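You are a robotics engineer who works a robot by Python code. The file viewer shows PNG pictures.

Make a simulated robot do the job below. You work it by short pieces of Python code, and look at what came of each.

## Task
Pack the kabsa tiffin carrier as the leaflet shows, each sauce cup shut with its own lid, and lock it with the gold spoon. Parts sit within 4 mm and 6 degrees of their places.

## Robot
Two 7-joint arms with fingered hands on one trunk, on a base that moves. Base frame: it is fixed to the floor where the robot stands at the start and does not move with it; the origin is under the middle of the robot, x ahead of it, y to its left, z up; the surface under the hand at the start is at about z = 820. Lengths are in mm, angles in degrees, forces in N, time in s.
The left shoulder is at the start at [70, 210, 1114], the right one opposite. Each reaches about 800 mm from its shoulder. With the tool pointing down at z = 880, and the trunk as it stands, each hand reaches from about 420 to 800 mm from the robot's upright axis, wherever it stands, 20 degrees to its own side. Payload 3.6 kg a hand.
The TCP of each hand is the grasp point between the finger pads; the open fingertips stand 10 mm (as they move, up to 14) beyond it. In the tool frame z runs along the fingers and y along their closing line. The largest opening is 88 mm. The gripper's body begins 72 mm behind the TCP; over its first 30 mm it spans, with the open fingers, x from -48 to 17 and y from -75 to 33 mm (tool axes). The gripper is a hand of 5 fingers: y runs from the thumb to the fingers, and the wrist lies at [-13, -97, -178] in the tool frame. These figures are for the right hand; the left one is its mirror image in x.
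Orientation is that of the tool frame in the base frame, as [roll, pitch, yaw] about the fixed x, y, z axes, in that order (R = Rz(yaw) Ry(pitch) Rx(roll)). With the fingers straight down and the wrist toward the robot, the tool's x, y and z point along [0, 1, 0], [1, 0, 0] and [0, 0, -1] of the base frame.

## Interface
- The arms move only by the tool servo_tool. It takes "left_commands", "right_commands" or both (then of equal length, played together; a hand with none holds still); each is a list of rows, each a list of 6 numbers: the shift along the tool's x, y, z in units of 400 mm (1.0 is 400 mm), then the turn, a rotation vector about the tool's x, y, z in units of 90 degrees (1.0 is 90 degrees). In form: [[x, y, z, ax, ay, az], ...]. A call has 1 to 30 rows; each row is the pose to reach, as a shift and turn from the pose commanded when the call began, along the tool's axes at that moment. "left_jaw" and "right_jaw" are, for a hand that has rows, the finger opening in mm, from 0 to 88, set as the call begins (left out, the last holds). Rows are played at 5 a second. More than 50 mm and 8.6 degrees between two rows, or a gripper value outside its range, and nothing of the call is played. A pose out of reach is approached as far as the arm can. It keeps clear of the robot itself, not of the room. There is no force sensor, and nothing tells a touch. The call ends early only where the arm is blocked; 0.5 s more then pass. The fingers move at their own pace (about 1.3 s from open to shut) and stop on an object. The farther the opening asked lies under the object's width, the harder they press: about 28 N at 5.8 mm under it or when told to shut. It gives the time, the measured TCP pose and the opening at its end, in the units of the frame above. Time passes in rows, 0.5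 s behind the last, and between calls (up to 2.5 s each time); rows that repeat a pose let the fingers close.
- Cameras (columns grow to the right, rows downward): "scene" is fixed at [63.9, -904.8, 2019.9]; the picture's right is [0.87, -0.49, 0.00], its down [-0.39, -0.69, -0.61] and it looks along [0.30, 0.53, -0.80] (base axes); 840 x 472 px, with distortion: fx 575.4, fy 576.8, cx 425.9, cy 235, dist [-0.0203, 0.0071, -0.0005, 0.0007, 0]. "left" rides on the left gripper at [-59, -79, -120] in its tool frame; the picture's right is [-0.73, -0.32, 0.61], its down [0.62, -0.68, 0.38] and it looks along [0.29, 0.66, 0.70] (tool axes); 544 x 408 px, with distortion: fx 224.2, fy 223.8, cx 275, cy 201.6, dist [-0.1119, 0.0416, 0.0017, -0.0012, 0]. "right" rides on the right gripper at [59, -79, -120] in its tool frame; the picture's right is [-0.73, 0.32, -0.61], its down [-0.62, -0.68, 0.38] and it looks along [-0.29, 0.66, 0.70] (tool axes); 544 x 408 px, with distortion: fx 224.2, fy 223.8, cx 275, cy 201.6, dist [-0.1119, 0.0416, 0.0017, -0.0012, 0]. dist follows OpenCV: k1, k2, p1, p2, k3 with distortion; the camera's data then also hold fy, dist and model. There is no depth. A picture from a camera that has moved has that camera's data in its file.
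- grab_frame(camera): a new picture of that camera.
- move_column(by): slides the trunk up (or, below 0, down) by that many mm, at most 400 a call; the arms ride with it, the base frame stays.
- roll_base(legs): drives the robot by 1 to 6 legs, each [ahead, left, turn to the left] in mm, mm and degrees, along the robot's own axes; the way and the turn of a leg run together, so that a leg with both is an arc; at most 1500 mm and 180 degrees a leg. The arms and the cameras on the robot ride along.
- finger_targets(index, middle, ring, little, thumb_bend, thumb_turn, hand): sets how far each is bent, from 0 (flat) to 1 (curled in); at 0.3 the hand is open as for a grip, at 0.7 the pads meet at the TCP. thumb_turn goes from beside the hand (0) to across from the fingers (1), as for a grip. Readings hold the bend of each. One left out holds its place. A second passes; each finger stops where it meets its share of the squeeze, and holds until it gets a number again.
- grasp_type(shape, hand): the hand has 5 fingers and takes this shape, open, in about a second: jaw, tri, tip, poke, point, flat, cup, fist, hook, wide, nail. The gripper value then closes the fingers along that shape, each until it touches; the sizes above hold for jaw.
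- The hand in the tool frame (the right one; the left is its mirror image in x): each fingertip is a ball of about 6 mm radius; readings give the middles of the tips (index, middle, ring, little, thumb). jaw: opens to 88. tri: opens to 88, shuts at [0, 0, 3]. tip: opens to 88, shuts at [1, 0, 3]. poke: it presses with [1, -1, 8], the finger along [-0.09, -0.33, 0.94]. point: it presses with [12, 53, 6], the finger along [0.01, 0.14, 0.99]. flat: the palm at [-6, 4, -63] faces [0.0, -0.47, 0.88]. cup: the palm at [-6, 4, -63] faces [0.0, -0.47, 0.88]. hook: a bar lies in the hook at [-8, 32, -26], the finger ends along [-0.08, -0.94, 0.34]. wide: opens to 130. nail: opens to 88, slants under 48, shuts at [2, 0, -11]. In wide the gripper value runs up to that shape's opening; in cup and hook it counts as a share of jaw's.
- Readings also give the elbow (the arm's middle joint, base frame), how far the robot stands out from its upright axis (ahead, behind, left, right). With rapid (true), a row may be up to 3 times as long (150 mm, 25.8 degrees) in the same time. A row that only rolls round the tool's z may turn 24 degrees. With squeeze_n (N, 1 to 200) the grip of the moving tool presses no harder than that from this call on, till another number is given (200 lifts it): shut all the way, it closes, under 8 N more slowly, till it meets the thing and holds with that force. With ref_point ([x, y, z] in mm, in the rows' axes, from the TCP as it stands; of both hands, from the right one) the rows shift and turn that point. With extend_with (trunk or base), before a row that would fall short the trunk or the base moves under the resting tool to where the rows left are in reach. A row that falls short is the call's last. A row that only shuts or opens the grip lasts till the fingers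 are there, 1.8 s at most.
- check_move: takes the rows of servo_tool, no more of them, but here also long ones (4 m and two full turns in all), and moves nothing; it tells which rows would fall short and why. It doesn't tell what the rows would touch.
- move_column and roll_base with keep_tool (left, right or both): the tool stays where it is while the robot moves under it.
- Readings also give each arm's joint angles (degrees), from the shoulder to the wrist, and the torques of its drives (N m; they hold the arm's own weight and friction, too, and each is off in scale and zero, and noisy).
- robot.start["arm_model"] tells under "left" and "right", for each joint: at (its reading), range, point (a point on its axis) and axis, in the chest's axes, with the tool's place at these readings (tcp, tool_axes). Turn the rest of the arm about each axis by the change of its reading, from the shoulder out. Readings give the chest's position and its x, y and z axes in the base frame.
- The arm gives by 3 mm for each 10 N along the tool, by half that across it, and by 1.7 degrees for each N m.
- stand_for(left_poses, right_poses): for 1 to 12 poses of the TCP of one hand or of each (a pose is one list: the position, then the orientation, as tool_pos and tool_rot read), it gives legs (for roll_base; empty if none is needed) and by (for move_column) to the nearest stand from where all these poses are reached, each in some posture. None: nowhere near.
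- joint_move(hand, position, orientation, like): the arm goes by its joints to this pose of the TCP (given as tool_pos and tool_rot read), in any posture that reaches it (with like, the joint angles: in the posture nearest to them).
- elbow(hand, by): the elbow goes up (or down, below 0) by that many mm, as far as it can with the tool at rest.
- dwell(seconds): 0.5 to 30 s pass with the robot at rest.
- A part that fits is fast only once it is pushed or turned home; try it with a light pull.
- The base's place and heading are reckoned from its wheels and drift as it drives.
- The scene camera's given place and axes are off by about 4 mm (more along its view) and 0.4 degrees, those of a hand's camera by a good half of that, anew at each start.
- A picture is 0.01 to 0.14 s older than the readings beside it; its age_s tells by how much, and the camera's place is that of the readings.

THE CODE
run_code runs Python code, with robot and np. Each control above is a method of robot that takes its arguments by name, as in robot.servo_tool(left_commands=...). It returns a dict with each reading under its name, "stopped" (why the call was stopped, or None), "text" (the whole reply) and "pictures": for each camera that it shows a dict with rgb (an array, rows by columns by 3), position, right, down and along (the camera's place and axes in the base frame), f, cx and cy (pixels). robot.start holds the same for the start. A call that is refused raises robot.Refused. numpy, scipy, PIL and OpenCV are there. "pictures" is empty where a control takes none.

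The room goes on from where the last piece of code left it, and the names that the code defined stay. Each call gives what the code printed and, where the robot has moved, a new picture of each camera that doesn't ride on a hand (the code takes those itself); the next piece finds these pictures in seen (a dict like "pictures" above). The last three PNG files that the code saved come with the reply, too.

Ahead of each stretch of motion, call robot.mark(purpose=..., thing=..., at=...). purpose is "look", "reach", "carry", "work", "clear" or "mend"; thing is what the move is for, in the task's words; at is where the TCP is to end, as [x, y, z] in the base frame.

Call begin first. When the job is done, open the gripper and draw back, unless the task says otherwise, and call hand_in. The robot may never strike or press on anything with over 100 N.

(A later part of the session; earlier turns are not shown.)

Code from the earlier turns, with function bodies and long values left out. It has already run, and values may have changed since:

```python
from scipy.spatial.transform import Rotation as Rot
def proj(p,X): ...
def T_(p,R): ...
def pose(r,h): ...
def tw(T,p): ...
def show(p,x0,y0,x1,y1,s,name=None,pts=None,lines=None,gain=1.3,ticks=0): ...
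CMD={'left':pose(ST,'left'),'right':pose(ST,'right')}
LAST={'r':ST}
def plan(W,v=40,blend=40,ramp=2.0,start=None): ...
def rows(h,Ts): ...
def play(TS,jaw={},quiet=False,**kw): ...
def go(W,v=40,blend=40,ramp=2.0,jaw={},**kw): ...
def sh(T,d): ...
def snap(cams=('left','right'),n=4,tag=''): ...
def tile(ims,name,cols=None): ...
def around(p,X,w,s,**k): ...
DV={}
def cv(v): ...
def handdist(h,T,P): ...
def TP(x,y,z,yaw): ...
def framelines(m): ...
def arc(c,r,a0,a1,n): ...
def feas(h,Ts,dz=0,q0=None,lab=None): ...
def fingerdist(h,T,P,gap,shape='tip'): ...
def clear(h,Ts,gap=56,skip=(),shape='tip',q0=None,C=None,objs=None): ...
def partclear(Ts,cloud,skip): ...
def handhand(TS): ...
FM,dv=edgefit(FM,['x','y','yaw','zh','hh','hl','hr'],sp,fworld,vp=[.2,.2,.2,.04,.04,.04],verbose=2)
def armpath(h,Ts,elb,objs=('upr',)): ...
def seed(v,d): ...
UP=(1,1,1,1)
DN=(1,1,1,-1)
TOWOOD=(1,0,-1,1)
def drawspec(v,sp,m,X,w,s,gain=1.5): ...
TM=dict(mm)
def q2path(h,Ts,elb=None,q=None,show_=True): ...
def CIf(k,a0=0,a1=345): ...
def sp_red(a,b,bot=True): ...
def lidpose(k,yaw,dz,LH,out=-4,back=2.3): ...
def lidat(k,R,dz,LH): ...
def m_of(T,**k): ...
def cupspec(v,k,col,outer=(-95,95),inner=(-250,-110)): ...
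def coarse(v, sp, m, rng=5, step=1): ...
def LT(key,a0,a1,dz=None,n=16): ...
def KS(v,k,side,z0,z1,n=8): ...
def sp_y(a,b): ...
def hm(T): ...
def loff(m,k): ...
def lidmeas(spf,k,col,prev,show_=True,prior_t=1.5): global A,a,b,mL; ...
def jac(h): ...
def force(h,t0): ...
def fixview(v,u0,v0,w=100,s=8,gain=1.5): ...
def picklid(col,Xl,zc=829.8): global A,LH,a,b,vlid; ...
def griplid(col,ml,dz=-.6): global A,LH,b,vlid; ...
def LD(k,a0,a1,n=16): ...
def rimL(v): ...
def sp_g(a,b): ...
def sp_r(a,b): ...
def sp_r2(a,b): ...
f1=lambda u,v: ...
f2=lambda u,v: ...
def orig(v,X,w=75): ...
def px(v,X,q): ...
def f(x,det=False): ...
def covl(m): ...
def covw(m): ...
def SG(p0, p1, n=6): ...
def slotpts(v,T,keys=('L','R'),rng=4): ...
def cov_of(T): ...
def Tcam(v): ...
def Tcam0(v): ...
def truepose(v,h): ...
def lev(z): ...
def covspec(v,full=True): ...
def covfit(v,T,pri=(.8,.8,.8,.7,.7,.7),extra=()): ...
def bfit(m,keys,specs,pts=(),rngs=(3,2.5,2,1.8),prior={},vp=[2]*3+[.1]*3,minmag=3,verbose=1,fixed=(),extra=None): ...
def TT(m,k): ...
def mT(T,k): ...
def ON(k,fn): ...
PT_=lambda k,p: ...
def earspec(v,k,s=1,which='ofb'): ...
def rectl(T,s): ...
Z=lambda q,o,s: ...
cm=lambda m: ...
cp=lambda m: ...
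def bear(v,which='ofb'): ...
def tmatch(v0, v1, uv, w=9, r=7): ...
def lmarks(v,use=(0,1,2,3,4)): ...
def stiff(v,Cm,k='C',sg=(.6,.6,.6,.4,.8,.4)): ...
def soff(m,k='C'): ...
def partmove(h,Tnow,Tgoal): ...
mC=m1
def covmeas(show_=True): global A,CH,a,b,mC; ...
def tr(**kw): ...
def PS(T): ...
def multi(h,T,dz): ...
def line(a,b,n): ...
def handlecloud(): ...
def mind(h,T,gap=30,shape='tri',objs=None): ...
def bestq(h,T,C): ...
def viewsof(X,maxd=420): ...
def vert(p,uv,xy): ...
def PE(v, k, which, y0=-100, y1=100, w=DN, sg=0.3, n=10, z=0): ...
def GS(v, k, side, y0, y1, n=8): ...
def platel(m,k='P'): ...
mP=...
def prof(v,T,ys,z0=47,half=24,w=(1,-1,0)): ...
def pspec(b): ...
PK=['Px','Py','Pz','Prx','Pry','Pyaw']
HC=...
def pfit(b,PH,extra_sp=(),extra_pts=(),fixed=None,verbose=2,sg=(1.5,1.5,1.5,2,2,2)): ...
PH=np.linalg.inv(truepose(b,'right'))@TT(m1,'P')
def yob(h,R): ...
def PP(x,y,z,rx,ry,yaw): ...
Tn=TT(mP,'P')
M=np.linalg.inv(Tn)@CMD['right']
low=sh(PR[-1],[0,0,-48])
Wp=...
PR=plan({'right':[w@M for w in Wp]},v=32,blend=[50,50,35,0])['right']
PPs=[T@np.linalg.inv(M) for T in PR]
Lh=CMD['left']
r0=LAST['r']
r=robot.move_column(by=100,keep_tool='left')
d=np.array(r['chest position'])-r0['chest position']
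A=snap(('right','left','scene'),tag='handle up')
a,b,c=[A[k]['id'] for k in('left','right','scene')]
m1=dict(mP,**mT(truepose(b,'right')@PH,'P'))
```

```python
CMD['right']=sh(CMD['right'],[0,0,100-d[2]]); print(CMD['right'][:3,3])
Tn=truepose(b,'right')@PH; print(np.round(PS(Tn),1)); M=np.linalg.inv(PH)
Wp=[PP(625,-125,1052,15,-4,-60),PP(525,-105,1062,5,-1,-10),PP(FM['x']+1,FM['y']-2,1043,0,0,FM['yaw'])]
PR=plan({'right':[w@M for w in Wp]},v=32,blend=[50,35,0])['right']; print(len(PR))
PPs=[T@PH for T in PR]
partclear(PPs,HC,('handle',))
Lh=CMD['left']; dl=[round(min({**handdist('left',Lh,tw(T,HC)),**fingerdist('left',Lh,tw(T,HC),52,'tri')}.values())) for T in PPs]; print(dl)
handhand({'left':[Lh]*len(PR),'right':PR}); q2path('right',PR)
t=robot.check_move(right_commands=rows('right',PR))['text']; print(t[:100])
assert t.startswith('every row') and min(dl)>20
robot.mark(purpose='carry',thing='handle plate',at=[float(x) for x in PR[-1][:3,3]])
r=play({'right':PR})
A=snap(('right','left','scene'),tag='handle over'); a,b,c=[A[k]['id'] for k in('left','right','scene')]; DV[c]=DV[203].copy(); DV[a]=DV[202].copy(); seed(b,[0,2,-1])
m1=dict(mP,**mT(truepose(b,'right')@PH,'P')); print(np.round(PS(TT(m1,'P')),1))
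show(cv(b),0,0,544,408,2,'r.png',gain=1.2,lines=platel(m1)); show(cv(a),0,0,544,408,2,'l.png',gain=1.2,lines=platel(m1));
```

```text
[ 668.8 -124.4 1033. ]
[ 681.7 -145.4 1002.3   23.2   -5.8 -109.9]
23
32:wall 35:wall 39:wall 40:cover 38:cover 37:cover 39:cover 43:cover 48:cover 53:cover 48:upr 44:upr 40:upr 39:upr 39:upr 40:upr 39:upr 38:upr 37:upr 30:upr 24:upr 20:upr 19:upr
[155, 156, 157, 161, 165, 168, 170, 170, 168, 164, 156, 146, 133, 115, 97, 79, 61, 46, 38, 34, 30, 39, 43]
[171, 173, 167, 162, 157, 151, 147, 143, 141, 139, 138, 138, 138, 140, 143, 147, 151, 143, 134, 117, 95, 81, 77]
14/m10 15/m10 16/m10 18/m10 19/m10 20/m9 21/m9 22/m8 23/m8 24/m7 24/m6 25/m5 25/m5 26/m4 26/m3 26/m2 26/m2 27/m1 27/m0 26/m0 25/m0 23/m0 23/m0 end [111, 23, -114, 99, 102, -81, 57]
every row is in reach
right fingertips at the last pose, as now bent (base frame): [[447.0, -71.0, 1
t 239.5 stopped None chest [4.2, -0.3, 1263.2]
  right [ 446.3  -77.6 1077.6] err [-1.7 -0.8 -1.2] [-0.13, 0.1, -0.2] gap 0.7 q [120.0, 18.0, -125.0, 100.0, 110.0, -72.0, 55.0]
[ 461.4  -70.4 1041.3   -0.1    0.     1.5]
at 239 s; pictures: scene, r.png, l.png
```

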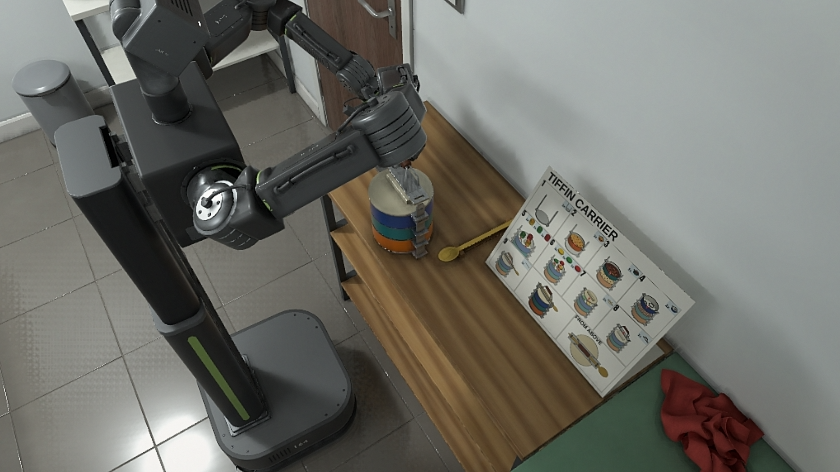

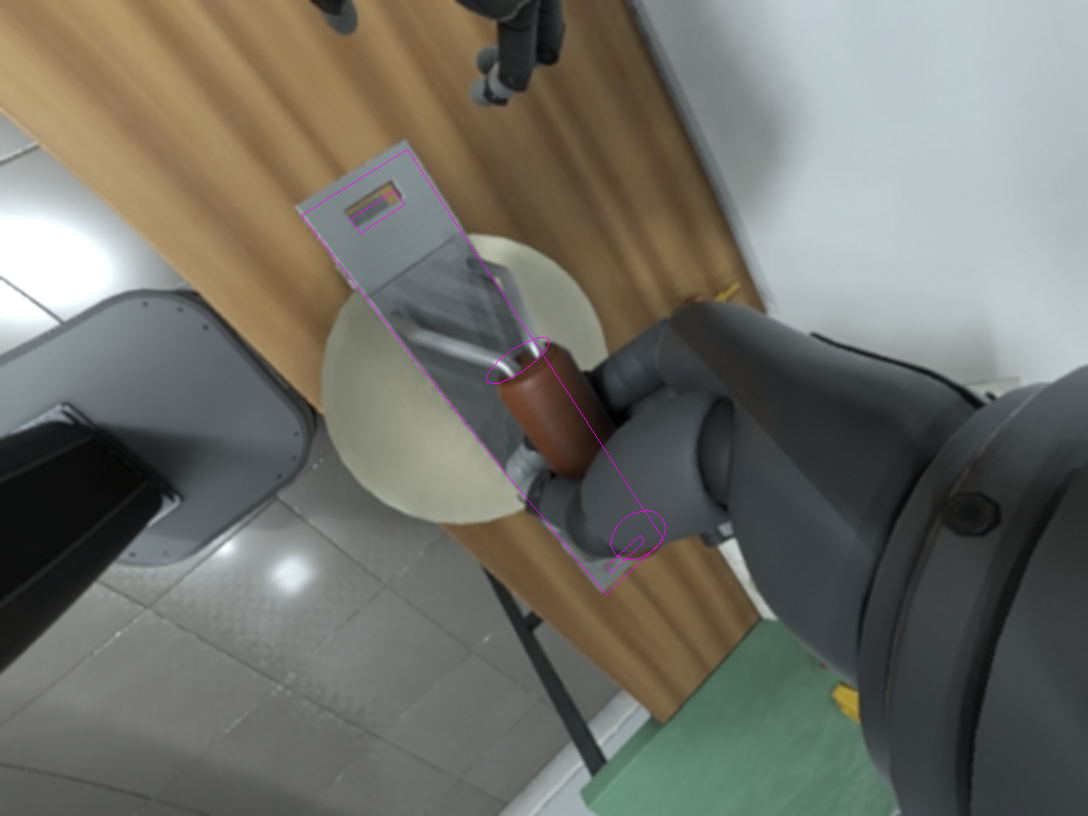

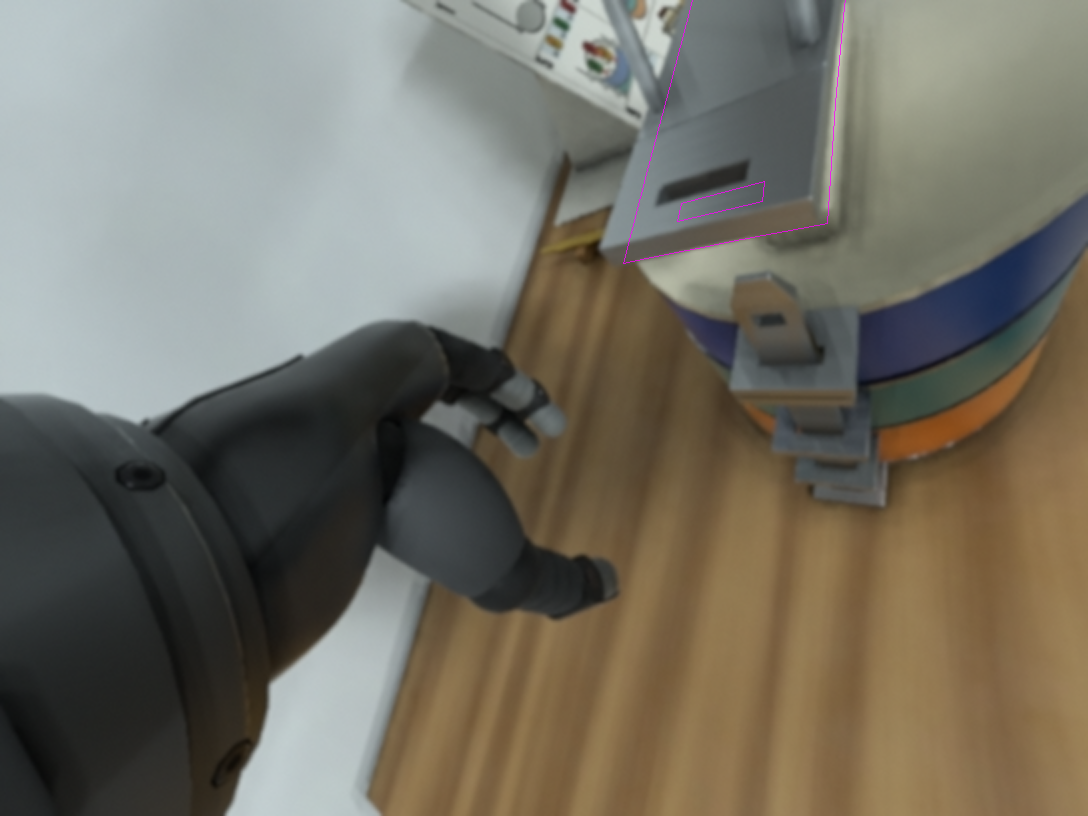

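```python
print({k:round(float(v),2) for k,v in mC.items() if k[0]=='C' or k in('cr','cz','rc')}); print({k:round(float(v),1) for k,v in TM.items()})
tile([show(cv(b),135,60,255,180,7,gain=1.4),show(cv(b),250,220,370,340,7,gain=1.4)],'a.png')
tile([show(cv(a),290,0,450,210,5,gain=1.5),show(cv(c),385,160,445,230,15,gain=1.4,lines=platel(m1)+framelines(FM)[1:])],'b.png')
```

```text
{'cz': 960.11, 'CR': 78.0, 'Cx': 461.8, 'Cy': -67.67, 'Cz': 1005.68, 'Crx': 0.4, 'Cry': -1.47, 'Cyaw': 1.58}
{'x': 462.2, 'y': -68.8, 'z': 972.7, 'R': 78.2, 'Ri': 76.1, 'rz': 933.1, 'r1': 21.3, 'r2': 24.5, 'cz': 960.1, 'cR': 19.9, 'cRi': 16.5, 'ycx': 442.9, 'ycy': -106.0, 'rrx': 503.6, 'rry': -67.0, 'grx': 439.4, 'gry': -32.9, 'yrx': 441.8, 'yry': -105.8, 'hx': 442.8, 'hy': -31.6, 'hz': 967.8, 'hrx': 1.0, 'hry': 0.7, 'H': 31.8, 'Rb': 79.1, 'gcx': 439.1, 'gcy': -34.3, 'rcx': 503.9, 'rcy': -67.8, 'lR': 23.1, 'lRb': 23.3, 'lH': 9.0, 'lz': 965.0, 'ylx': 442.2, 'yly': -106.4, 'glx': 439.2, 'gly': -33.5, 'rlx': 503.6, 'rly': -67.4, 'Fx': 461.8, 'Fy': -68.8, 'Fz': 0.0, 'Frx': 0.0, 'Fry': 0.0, 'Fyaw': 1.7, 'Bx': 461.7, 'By': -68.8, 'Bz': 968.9, 'Brx': 0.0, 'Bry': 0.0, 'Byaw': 1.7, 'eo': 103.6, 'ew': 16.9, 'zp': 1.5, 'CR': 78.0, 'Bo': 103.3}
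at 239 s; pictures: a.png, b.png
```

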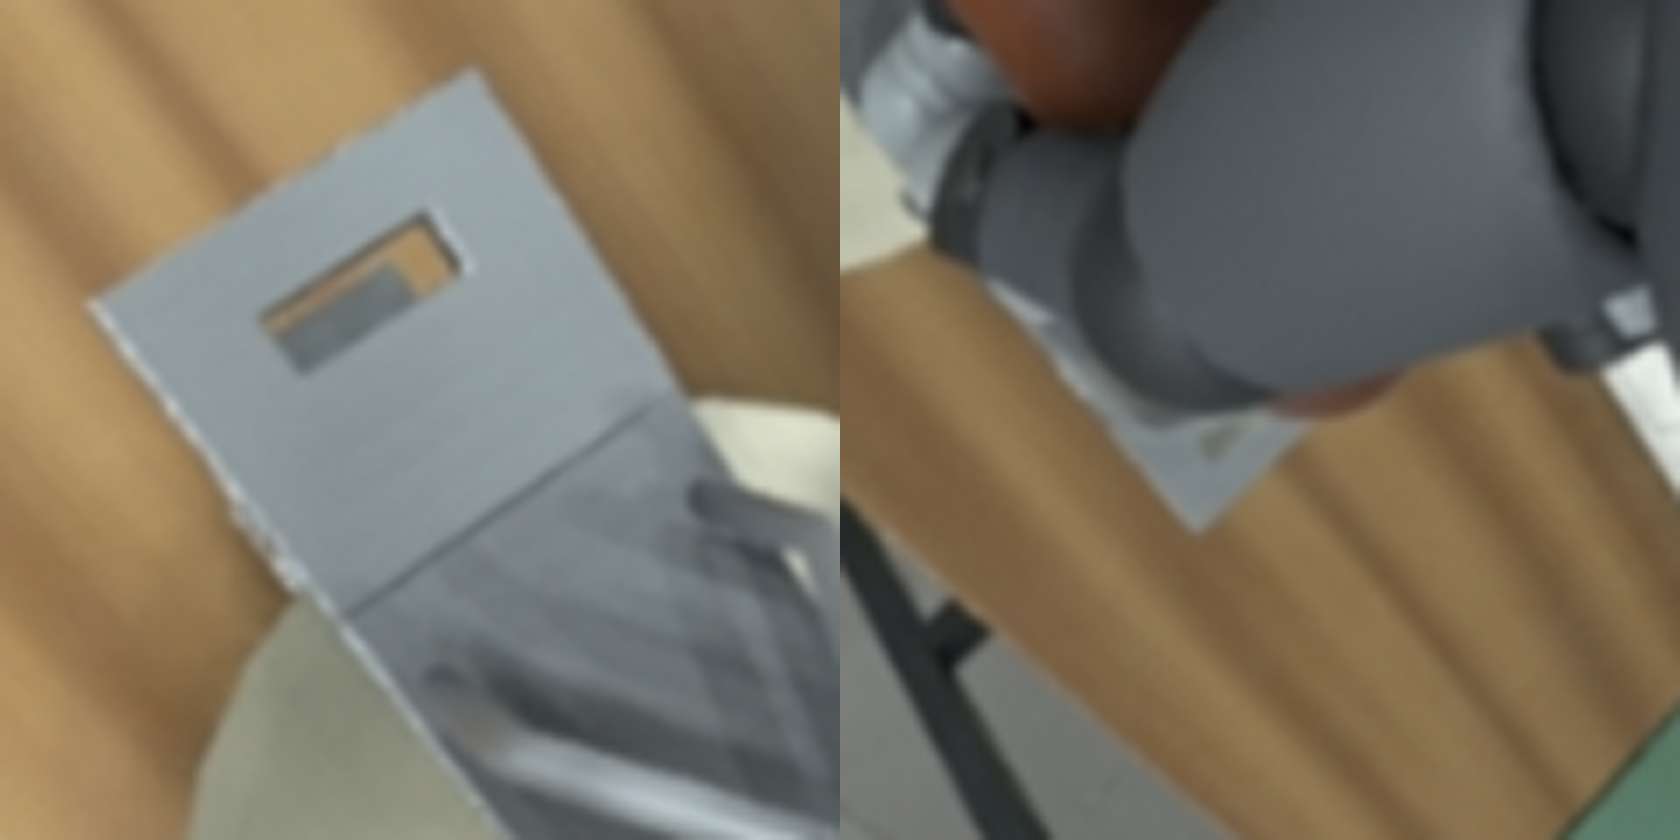

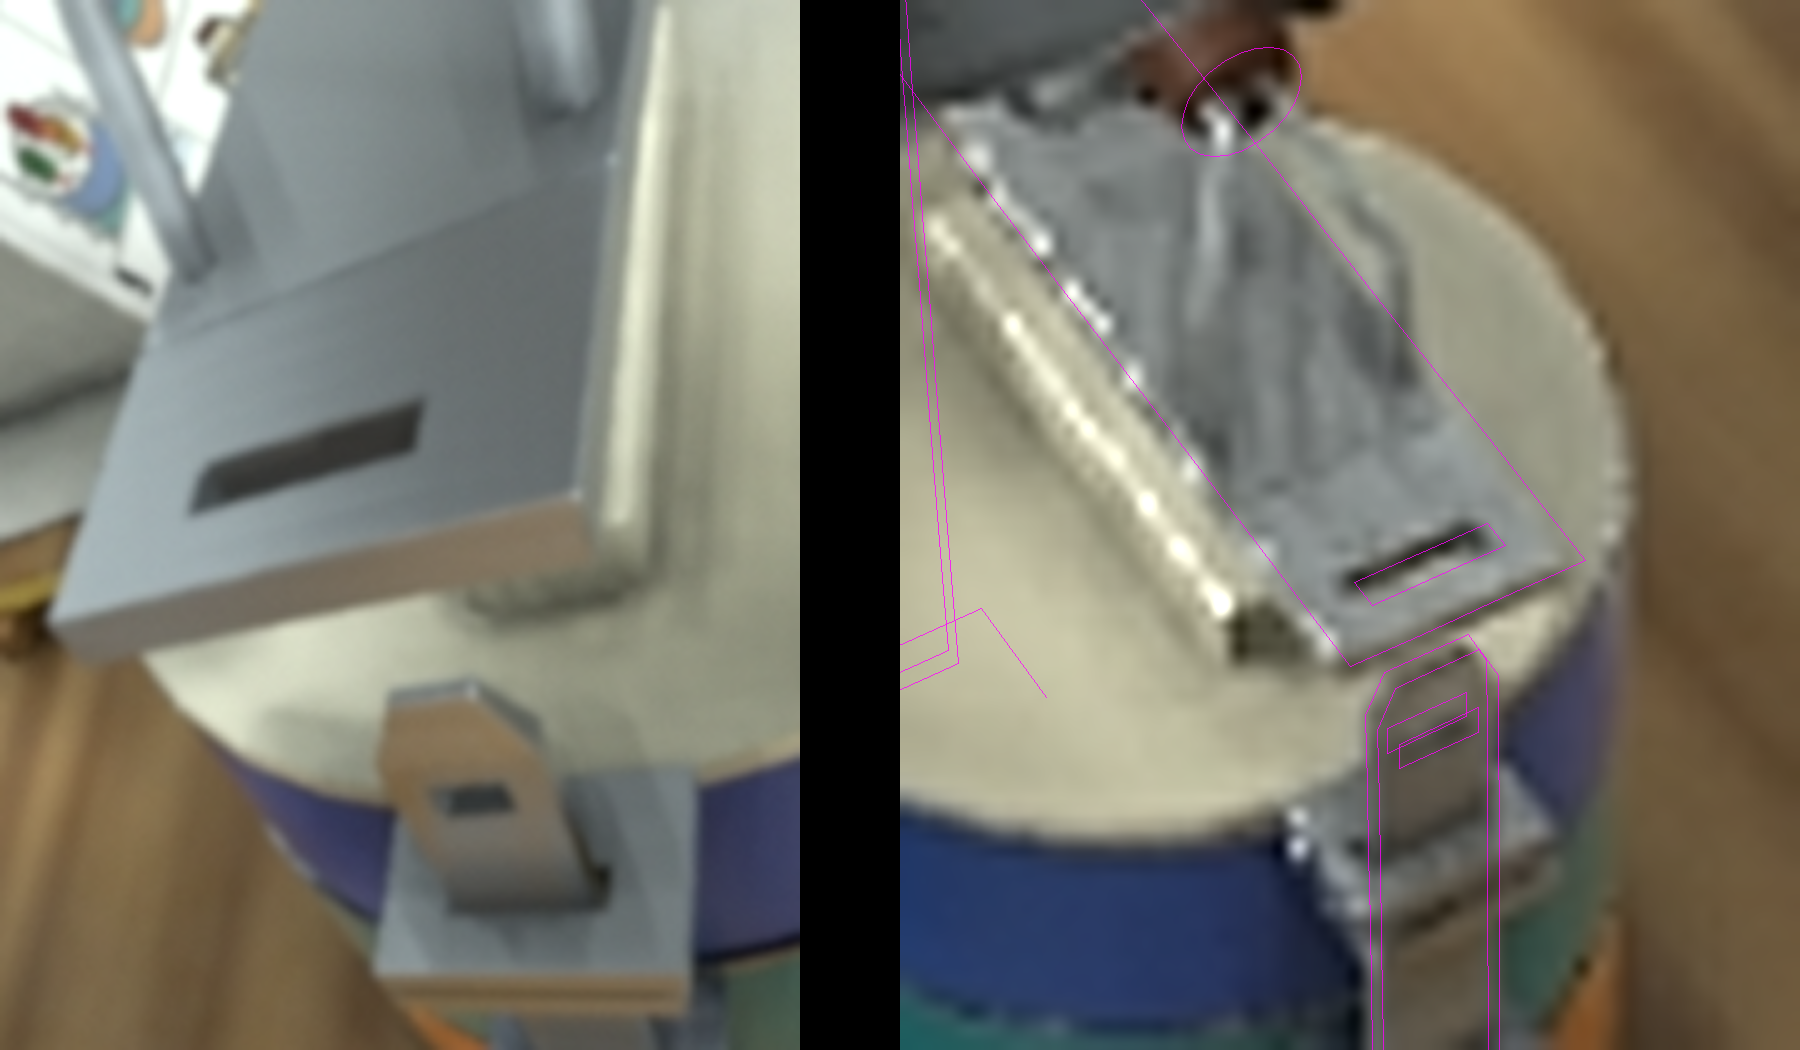

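```python
TM.update(mT(TP(461.8,-68.7,976.2,1.6),'C')); mP.update(pt=4.5)
def CRIM(a0,a1,n=14): return ON('C',lambda m:arc([0,0,m['zp']],m['CR'],a0,a1,n))
def upedge(v,s,side,z0,z1,face,w=None,sg=.3):
    ww=FM['wl'] if s>0 else FM['wr']; y=s*FM['d']+face*FM['t']
    return (v,ON('F',SG([side*ww,y,z0],[side*ww,y,z1])),w,sg)
W_,L_=mP['pw'],mP['pl']
m0={**TM,**mP,**mT(truepose(b,'right')@PH,'P')}
za=lambda q:Z(q,(290,0),5); zb=lambda q:Z(q,(135,60),7)
pts=[(a,PT_('P',[W_,L_,0]),za((50,622)),1),(a,PT_('P',[-W_,L_,0]),za((580,494)),.7),(a,PT_('P',[8.75,94.85,0]),za((189,515)),.7),(a,PT_('P',[-8.75,94.85,0]),za((416,447)),.7),(a,PT_('P',[-8.75,89.65,0]),za((428,396)),.7),
     (b,PT_('P',[-W_,L_,0]),zb((85,303)),.7),(b,PT_('P',[W_,L_,0]),zb((475,62)),.7),(b,PT_('P',[-W_,-L_,0]),Z((1197-840,537),(250,220),7),.7),(c,PT_('P',[0,-92.25,0]),Z((1416-900,560),(385,160),15),.4)]
m1=bfit(m0,PK,[],pts+lmarks(a),verbose=2,rngs=(2,),vp=[1]*3+[.05]*3)
def hspec(a,b,c):
    return [PE(b,'P','+x',76,100,w=TOWOOD),PE(b,'P','-x',0,60,w=UP),PE(b,'P','-x',86,100,w=TOWOOD,n=6),PE(b,'P','L',w=TOWOOD),PE(b,'P','-x',-100,-70,n=6,w=TOWOOD),(b,ON('P',SG([-18,-L_,0],[-2,-L_,0])),TOWOOD,.3),
    (b,CRIM(120,215),DN,.3),(b,CRIM(15,60),DN,.3),
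    (a,ON('P',SG([17,L_,0],[-17,L_,0],10)),TOWOOD,.3),(a,ON('P',SG(lambda m:[8,L_,-m['pt']],lambda m:[-8,L_,-m['pt']])),UP,.3),(a,ON('P',SG([W_,70,0],[W_,84,0])),UP,.3),(a,ON('P',SG([7,94.85,0],[-7,94.85,0])),UP,.3),(a,ON('P',SG([-7,89.65,0],[7,89.65,0])),UP,.3),(a,CRIM(110,160),DN,.3),
    (c,CRIM(200,245),DN,.3),(c,CRIM(-50,0),DN,.3),PE(c,'P','+x',-95,-72,w=UP),upedge(c,-1,-1,935,960,-1),upedge(c,-1,1,935,960,-1)]
sp=hspec(a,b,c)
m1=bfit(m1,PK+['pt','CR','Cx','Cy'],sp,pts+lmarks(a),verbose=2,vp=[2]*3+[.08]*3,prior={'Cx':(461.8,.5),'Cy':(-68.7,.5)})
print(soff(m1,'P'))
tile([drawspec(b,sp,m1,[462,-60,1000],250,3),drawspec(a,sp,m1,[462,-10,1030],190,4),drawspec(c,sp,m1,[462,-110,1000],80,9)],'a.png')
```

```text
mark 3 weak 0.73
{'Px': '461.60~0.43', 'Py': '-68.87~0.57', 'Pz': '1044.95~0.70', 'Prx': '1.81~0.40', 'Pry': '0.95~0.76', 'Pyaw': '1.17~0.20'}

p0:v208:[0.4, 0.1] p1:v208:[0.4, 0.1] p2:v208:[1.2, -0.9] p3:v208:[-0.4, 0.1] p4:v208:[-1.0, 0.1] p5:v207:[0.2, -0.5] p6:v207:[-0.2, 0.1] p7:v207:[-0.0, -0.1] p8:v209:[-0.0, -0.0] p9:v208:[-0.0, -0.0] p10:v208:[3.2, 4.6] p11:v208:[-0.2, -0.2] p12:v208:[-0.3, 0.2]
207 [0.01, -0.0, 0.0] [ 0.8  1.1 -0.1]
208 [-0.02, -0.01, 0.02] [ 0.2  1.5 -0.8]
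209 [0.0, -0.0, 0.0] [0.  0.1 0.1]
mark 3 weak 0.73
{'Px': '461.18~0.22', 'Py': '-67.48~0.30', 'Pz': '1045.21~0.44', 'Prx': '2.43~0.17', 'Pry': '1.16~0.34', 'Pyaw': '1.24~0.09', 'pt': '5.38~0.13', 'CR': '78.62~0.21', 'Cx': '461.42~0.23', 'Cy': '-68.69~0.31'}
0:v207:10:-0.01 1:v207:10:1.04 2:v207:6:-0.25 3:v207:7:0.00 4:v207:6:-0.06 5:v207:6:-0.02 6:v207:13:0.03 7:v207:14:0.14 8:v208:10:0.12 9:v208:6:0.00 10:v208:0:0.00 11:v208:6:-0.31 12:v208:6:-0.13 13:v208:1:-0.12 14:v209:14:0.07 15:v209:14:-0.29 16:v209:4:0.49 17:v209:6:0.83 18:v209:5:-0.41
p0:v208:[-0.5, 0.8] p1:v208:[1.1, 0.1] p2:v208:[0.7, -0.4] p3:v208:[-0.3, 0.3] p4:v208:[-0.8, 0.3] p5:v207:[-0.1, 0.1] p6:v207:[0.0, 0.4] p7:v207:[-0.2, -0.1] p8:v209:[-0.4, 0.6] p9:v208:[-0.0, -0.1] p10:v208:[3.4, 4.5] p11:v208:[-0.0, -0.1] p12:v208:[-0.3, 0.1]
207 [0.02, -0.01, 0.04] [ 0.6  2.9 -0.2]
208 [-0.03, -0.03, -0.02] [ 0.1  1.7 -0.3]
209 [0.03, -0.01, -0.02] [0.7 0.6 0.6]
[[0.23, 1.29, 31.37], [-1.32, 1.46, 23.54]]
at 239 s; pictures: none, as the robot has not moved
```

```python
ims=[drawspec(b,sp,m1,[462,-60,1000],250,3),drawspec(a,sp,m1,[462,-10,1030],190,4),drawspec(c,sp,m1,[462,-110,1000],80,9)]
tile(ims,'fit1.png'); import os; print(os.getcwd(),os.path.getsize('fit1.png'))
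```

```text
/workdir/runs/start0 1149532
at 239 s; pictures: none, as the robot has not moved
```

```python
tile(ims,'fit1.png',2)
```

```text
at 239 s; pictures: fit1.png
```

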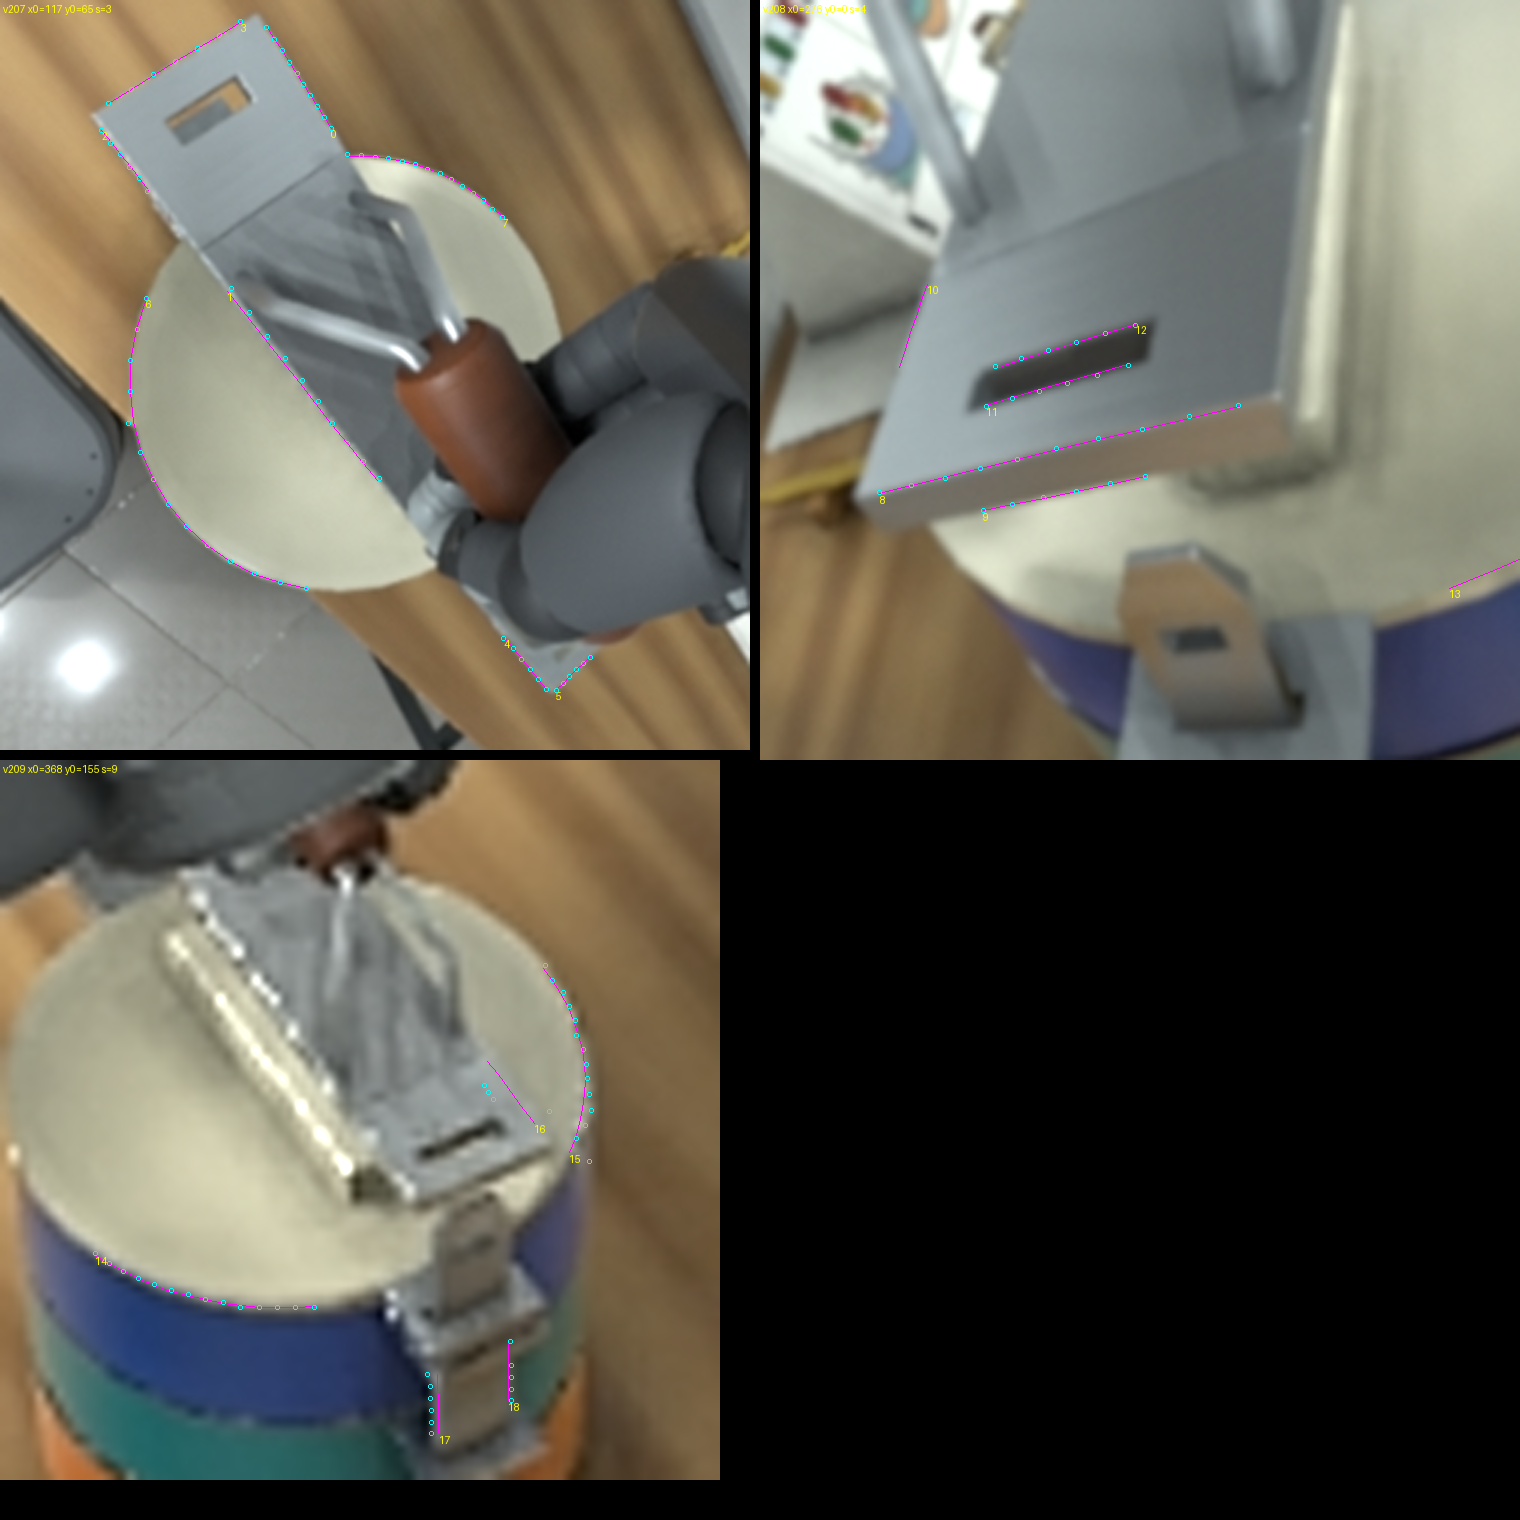

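```python
mP.update({k:m1[k] for k in PK+['pt']}); TM.update({k:m1[k] for k in('CR','Cx','Cy')})
PH=np.linalg.inv(truepose(b,'right'))@TT(mP,'P')
Tg=partmove('right',TT(mP,'P'),TP(FM['x'],FM['y'],FM['zt']+9.5,FM['yaw']))
robot.mark(purpose='carry',thing='handle plate',at=[float(x) for x in Tg[:3,3]])
r=go({'right':[Tg]},v=8)
def corner(v0,v1,X0,X1,w=7):
    # carry a picked corner from one view to the next by its patch
    u0=proj(cv(v0),X0)[0]; return u0
def hmeas(tag='handle'):
    global a,b,c,m1,sp
    a0,b0,c0=a,b,c; A=snap(('right','left','scene'),tag=tag); a,b,c=[A[k]['id'] for k in('left','right','scene')]
    for n,o in((a,a0),(b,b0),(c,c0)): DV[n]=DV[o].copy()
    m1={**TM,**mP,**mT(truepose(b,'right')@PH,'P')}
    sp=[s for i,s in enumerate(hspec(a,b,c)) if i not in(1,13,16,17,18)]
    sp+=[(c,ON('P',SG([-9,-89.65,0],[9,-89.65,0])),DN,.5)]
    return m1
hmeas()
m1=bfit(m1,PK,sp,lmarks(a,(0,2,4)),verbose=2,vp=[2]*3+[.08]*3,rngs=(5,4,3,2.5,2),extra=stiff(b,PH,'P',(1,1,1,1,1,1))); print(soff(m1,'P'))
tile([drawspec(b,sp,m1,[462,-60,1000],250,3),drawspec(a,sp,m1,[462,0,1020],150,5),around(cv(a),[460,24,1020],120,6,gain=1.5,lines=platel(m1)+framelines(FM)[1:]),around(cv(c),[463,-150,1015],48,15,gain=1.4)],'fit1.png',2)
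```

```text
t 240.7 stopped None chest [4.8, 0.9, 1262.2]
  right [ 447.   -77.9 1059.1] err [-0.9 -1.  -1.8] [0.02, 0.02, -0.12] gap 0.6 q [119.0, 16.0, -127.0, 100.0, 108.0, -71.0, 57.0]
{'Px': '463.52~0.23', 'Py': '-67.48~0.23', 'Pz': '1027.58~0.40', 'Prx': '-0.06~0.18', 'Pry': '-0.71~0.61', 'Pyaw': '1.46~0.11'}
0:v210:10:-0.02 1:v210:4:-0.62 2:v210:7:0.11 3:v210:6:-0.10 4:v210:6:0.03 5:v210:14:0.15 6:v210:14:-0.63 7:v211:10:-0.12 8:v211:2:0.50 9:v211:6:-1.02 10:v211:6:0.25 11:v211:6:0.68 12:v212:14:0.00 13:v212:13:-0.03 14:v212:6:0.00
p0:v211:[-0.1, 1.2] p1:v211:[-1.5, -0.2] p2:v211:[-0.3, 0.4]
210 [-0.09, -0.06, 0.02] [0.9 2.1 1.7]
211 [-0.01, -0.05, 0.13] [ 0.1  0.5 -2. ]
212 [0.04, -0.01, -0.0] [0.  0.8 0.7]
[[2.15, 1.31, 9.73], [1.45, 1.31, 9.92]]
at 241 s; pictures: scene, fit1.png
```

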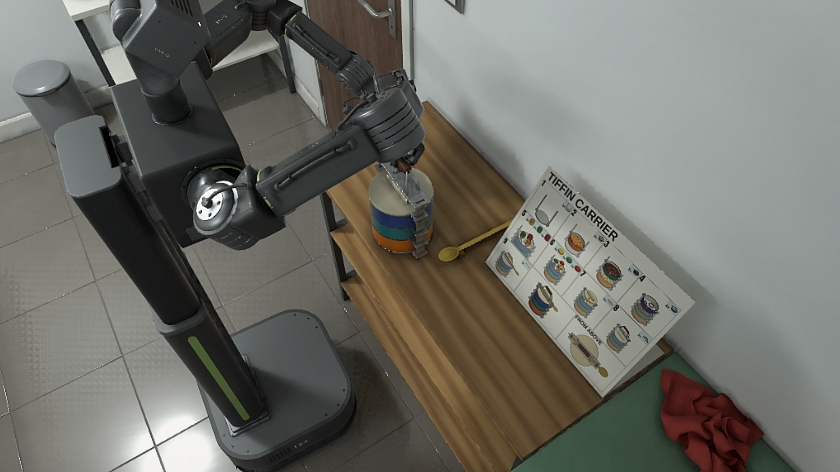

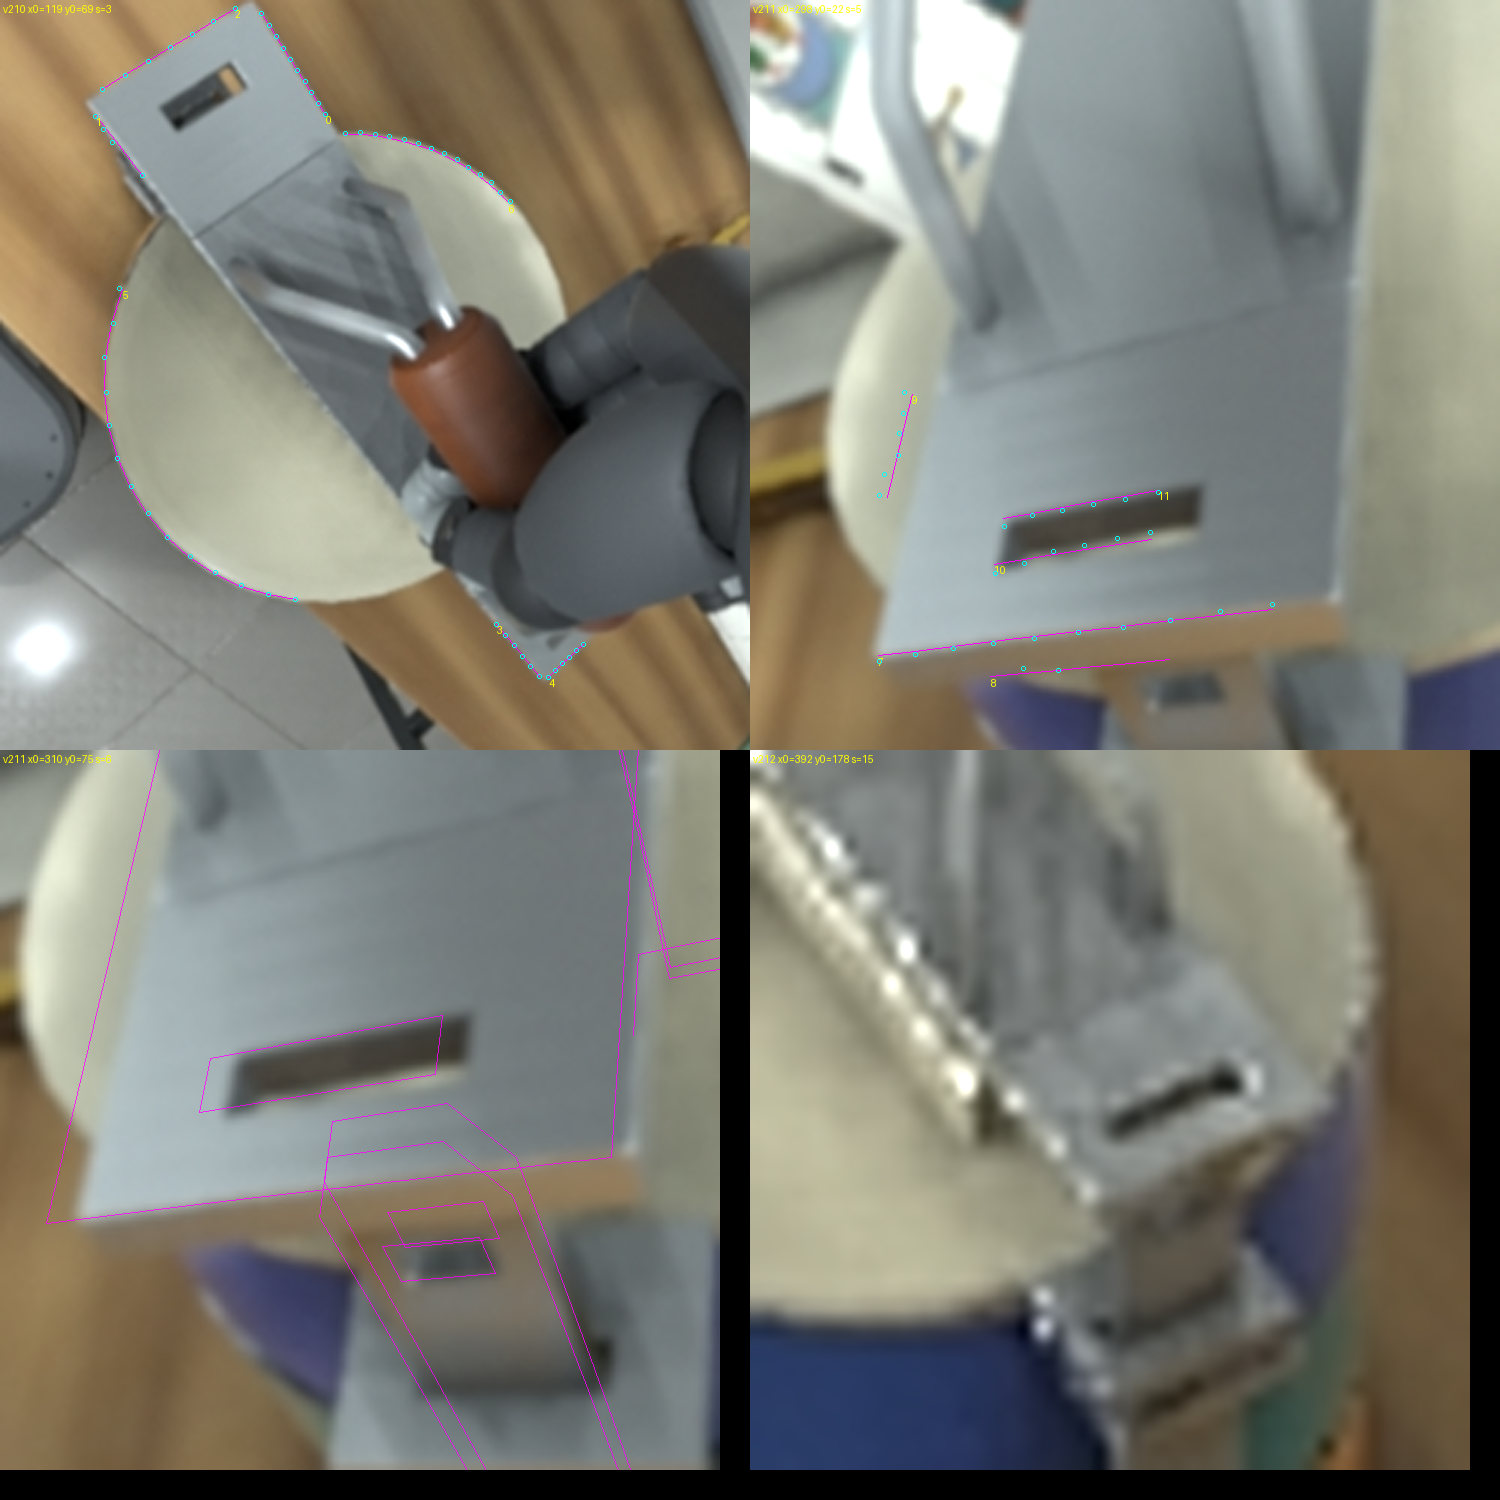

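```python
DV[a]=DV[208].copy(); DV[b]=DV[207].copy(); za=lambda q:Z(q,(310,75),6)
pts=[(a,PT_('P',[W_,L_,0]),za((76,470)),.6),(a,PT_('P',[-W_,L_,0]),za((636,402)),.6),(a,PT_('P',[8.75,94.85,0]),za((224,368)),.6),(a,PT_('P',[-8.75,94.85,0]),za((464,330)),.8),(a,PT_('P',[-8.75,89.65,0]),za((473,264)),.6),(a,PT_('P',[8.75,89.65,0]),za((237,307)),.8)]
lm=lmarks(a,(0,3,4))
m1=bfit(m1,PK,[s for s in sp if s[0]!=a],pts+lm,verbose=0,vp=[2]*3+[.08]*3,rngs=(3,2))
sp2=[s for i,s in enumerate(sp) if i not in(8,10)]+[(a,ON('F',SG([3,FM['d']+FM['t'],FM['zh']-FM['hh']],[-3,FM['d']+FM['t'],FM['zh']-FM['hh']])),UP,.3)]
m1=bfit(m1,PK,sp2,pts+lm,verbose=2,vp=[2]*3+[.08]*3,rngs=(2.5,2,2),extra=stiff(b,PH,'P',(1,1,1,1,1,1))); print(soff(m1,'P'))
L=platel(m1)+framelines(FM)[1:]
tile([around(cv(b),[460,24,1025],50,14,gain=1.8),around(cv(b),[460,24,1025],50,14,gain=1.8,lines=L),around(cv(a),[460,24,1020],120,6,gain=1.5,lines=L),around(cv(c),[463,-150,1015],48,15,gain=1.4,lines=L)],'fit1.png',2)
```

```text
mark 3 weak 0.68
{'Px': '462.78~0.19', 'Py': '-67.73~0.19', 'Pz': '1027.02~0.33', 'Prx': '0.19~0.16', 'Pry': '-0.46~0.45', 'Pyaw': '1.65~0.09'}
0:v210:10:-0.16 1:v210:4:-0.21 2:v210:7:0.06 3:v210:6:-0.05 4:v210:6:0.04 5:v210:14:-0.16 6:v210:14:0.01 7:v211:10:-0.06 8:v211:1:-1.70 9:v211:6:-0.05 10:v212:14:-0.06 11:v212:13:-0.09 12:v212:6:0.18 13:v211:6:0.04
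p0:v211:[-0.7, 0.1] p1:v211:[0.1, 0.0] p2:v211:[0.1, -1.2] p3:v211:[-0.6, -1.3] p4:v211:[-1.0, 0.0] p5:v211:[-0.4, 0.1] p6:v211:[0.3, 0.7] p7:v211:[-0.3, -0.1]
210 [-0.0, 0.03, -0.04] [-0.1  2.   0.8]
211 [0.0, -0.02, 0.04] [ 0.1  1.6 -0.5]
212 [0.04, -0.01, 0.0] [0.1 0.7 0.5]
[[1.09, 1.08, 9.57], [1.01, 1.08, 8.95]]
at 241 s; pictures: fit1.png
```

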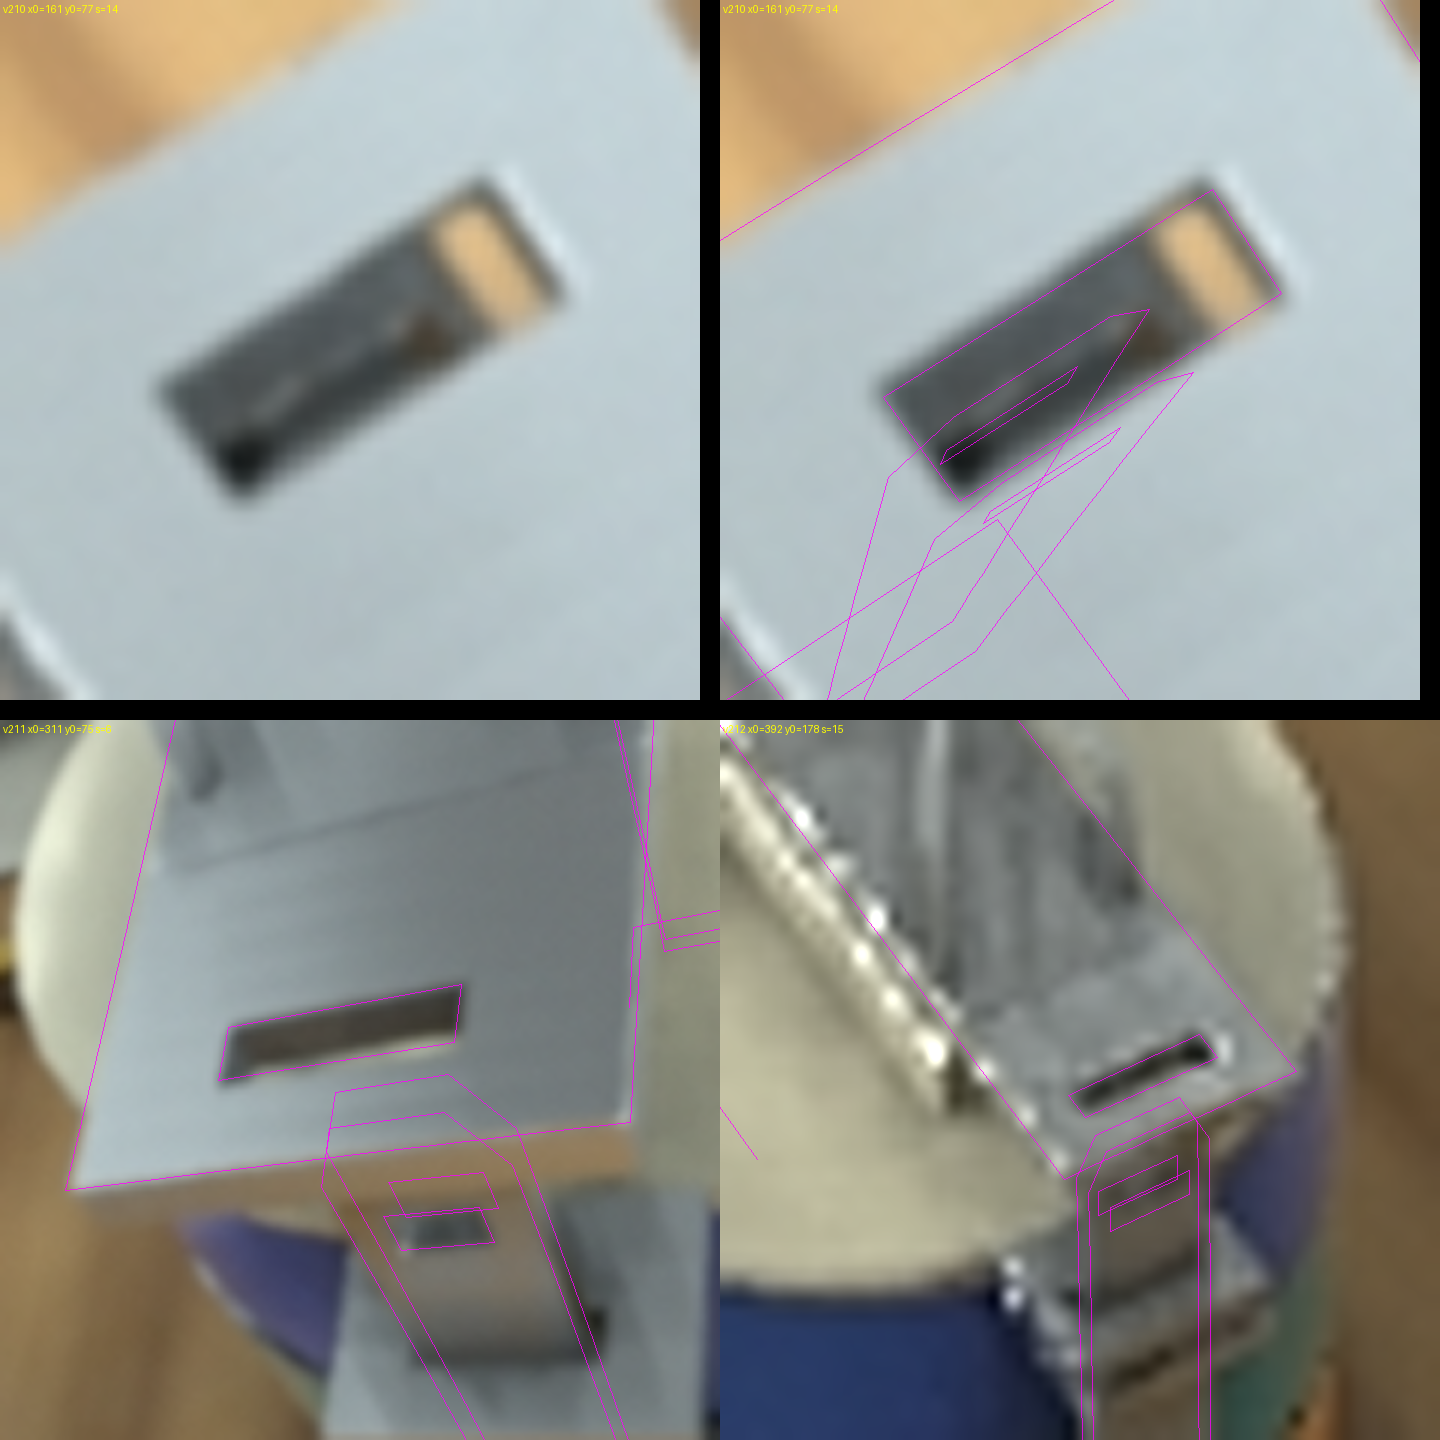

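```python
mP.update({k:m1[k] for k in PK}); PH=np.linalg.inv(truepose(b,'right'))@TT(mP,'P')
Tn=TT(mP,'P'); G=lambda dz:partmove('right',Tn,TP(FM['x'],FM['y'],FM['zt']+dz,FM['yaw']))
robot.mark(purpose='carry',thing='handle plate',at=[float(x) for x in G(-22)[:3,3]])
tq0=np.array(LAST['r']['right_joint torques'])
r=play({'right':[G(8.5),G(7),G(5),G(3),G(1),G(-1.5),G(-4),G(-6)]})
print(force('right',tq0))
hmeas('handle thread')
L=platel(m1)+framelines(FM)[1:]; print(soff(m1,'P'))
tile([around(cv(b),[460,24,1012],70,10,gain=1.6,lines=platel(m1)),around(cv(b),[464,-150,1012],70,10,gain=1.6,lines=platel(m1)),around(cv(a),[460,24,1010],120,6,gain=1.5),around(cv(c),[463,-150,1010],48,15,gain=1.4)],'fit1.png',2)
```

```text
t 242.6 stopped None chest [4.8, 0.9, 1262.2]
  right [ 446.7  -78.5 1044.9] err [-0.5 -0.7 -0.9] [-0.26, -0.15, -0.14] gap 0.6 q [117.0, 15.0, -128.0, 100.0, 107.0, -70.0, 58.0]
(array([-0.1,  0.5, -1.7]), array([-0.7, -0.4, -0.2,  0.2,  0. ,  0. , -0. ]))
[[-2.18, -0.73, -5.18], [-1.97, -0.73, -4.39]]
at 243 s; pictures: scene, fit1.png
```

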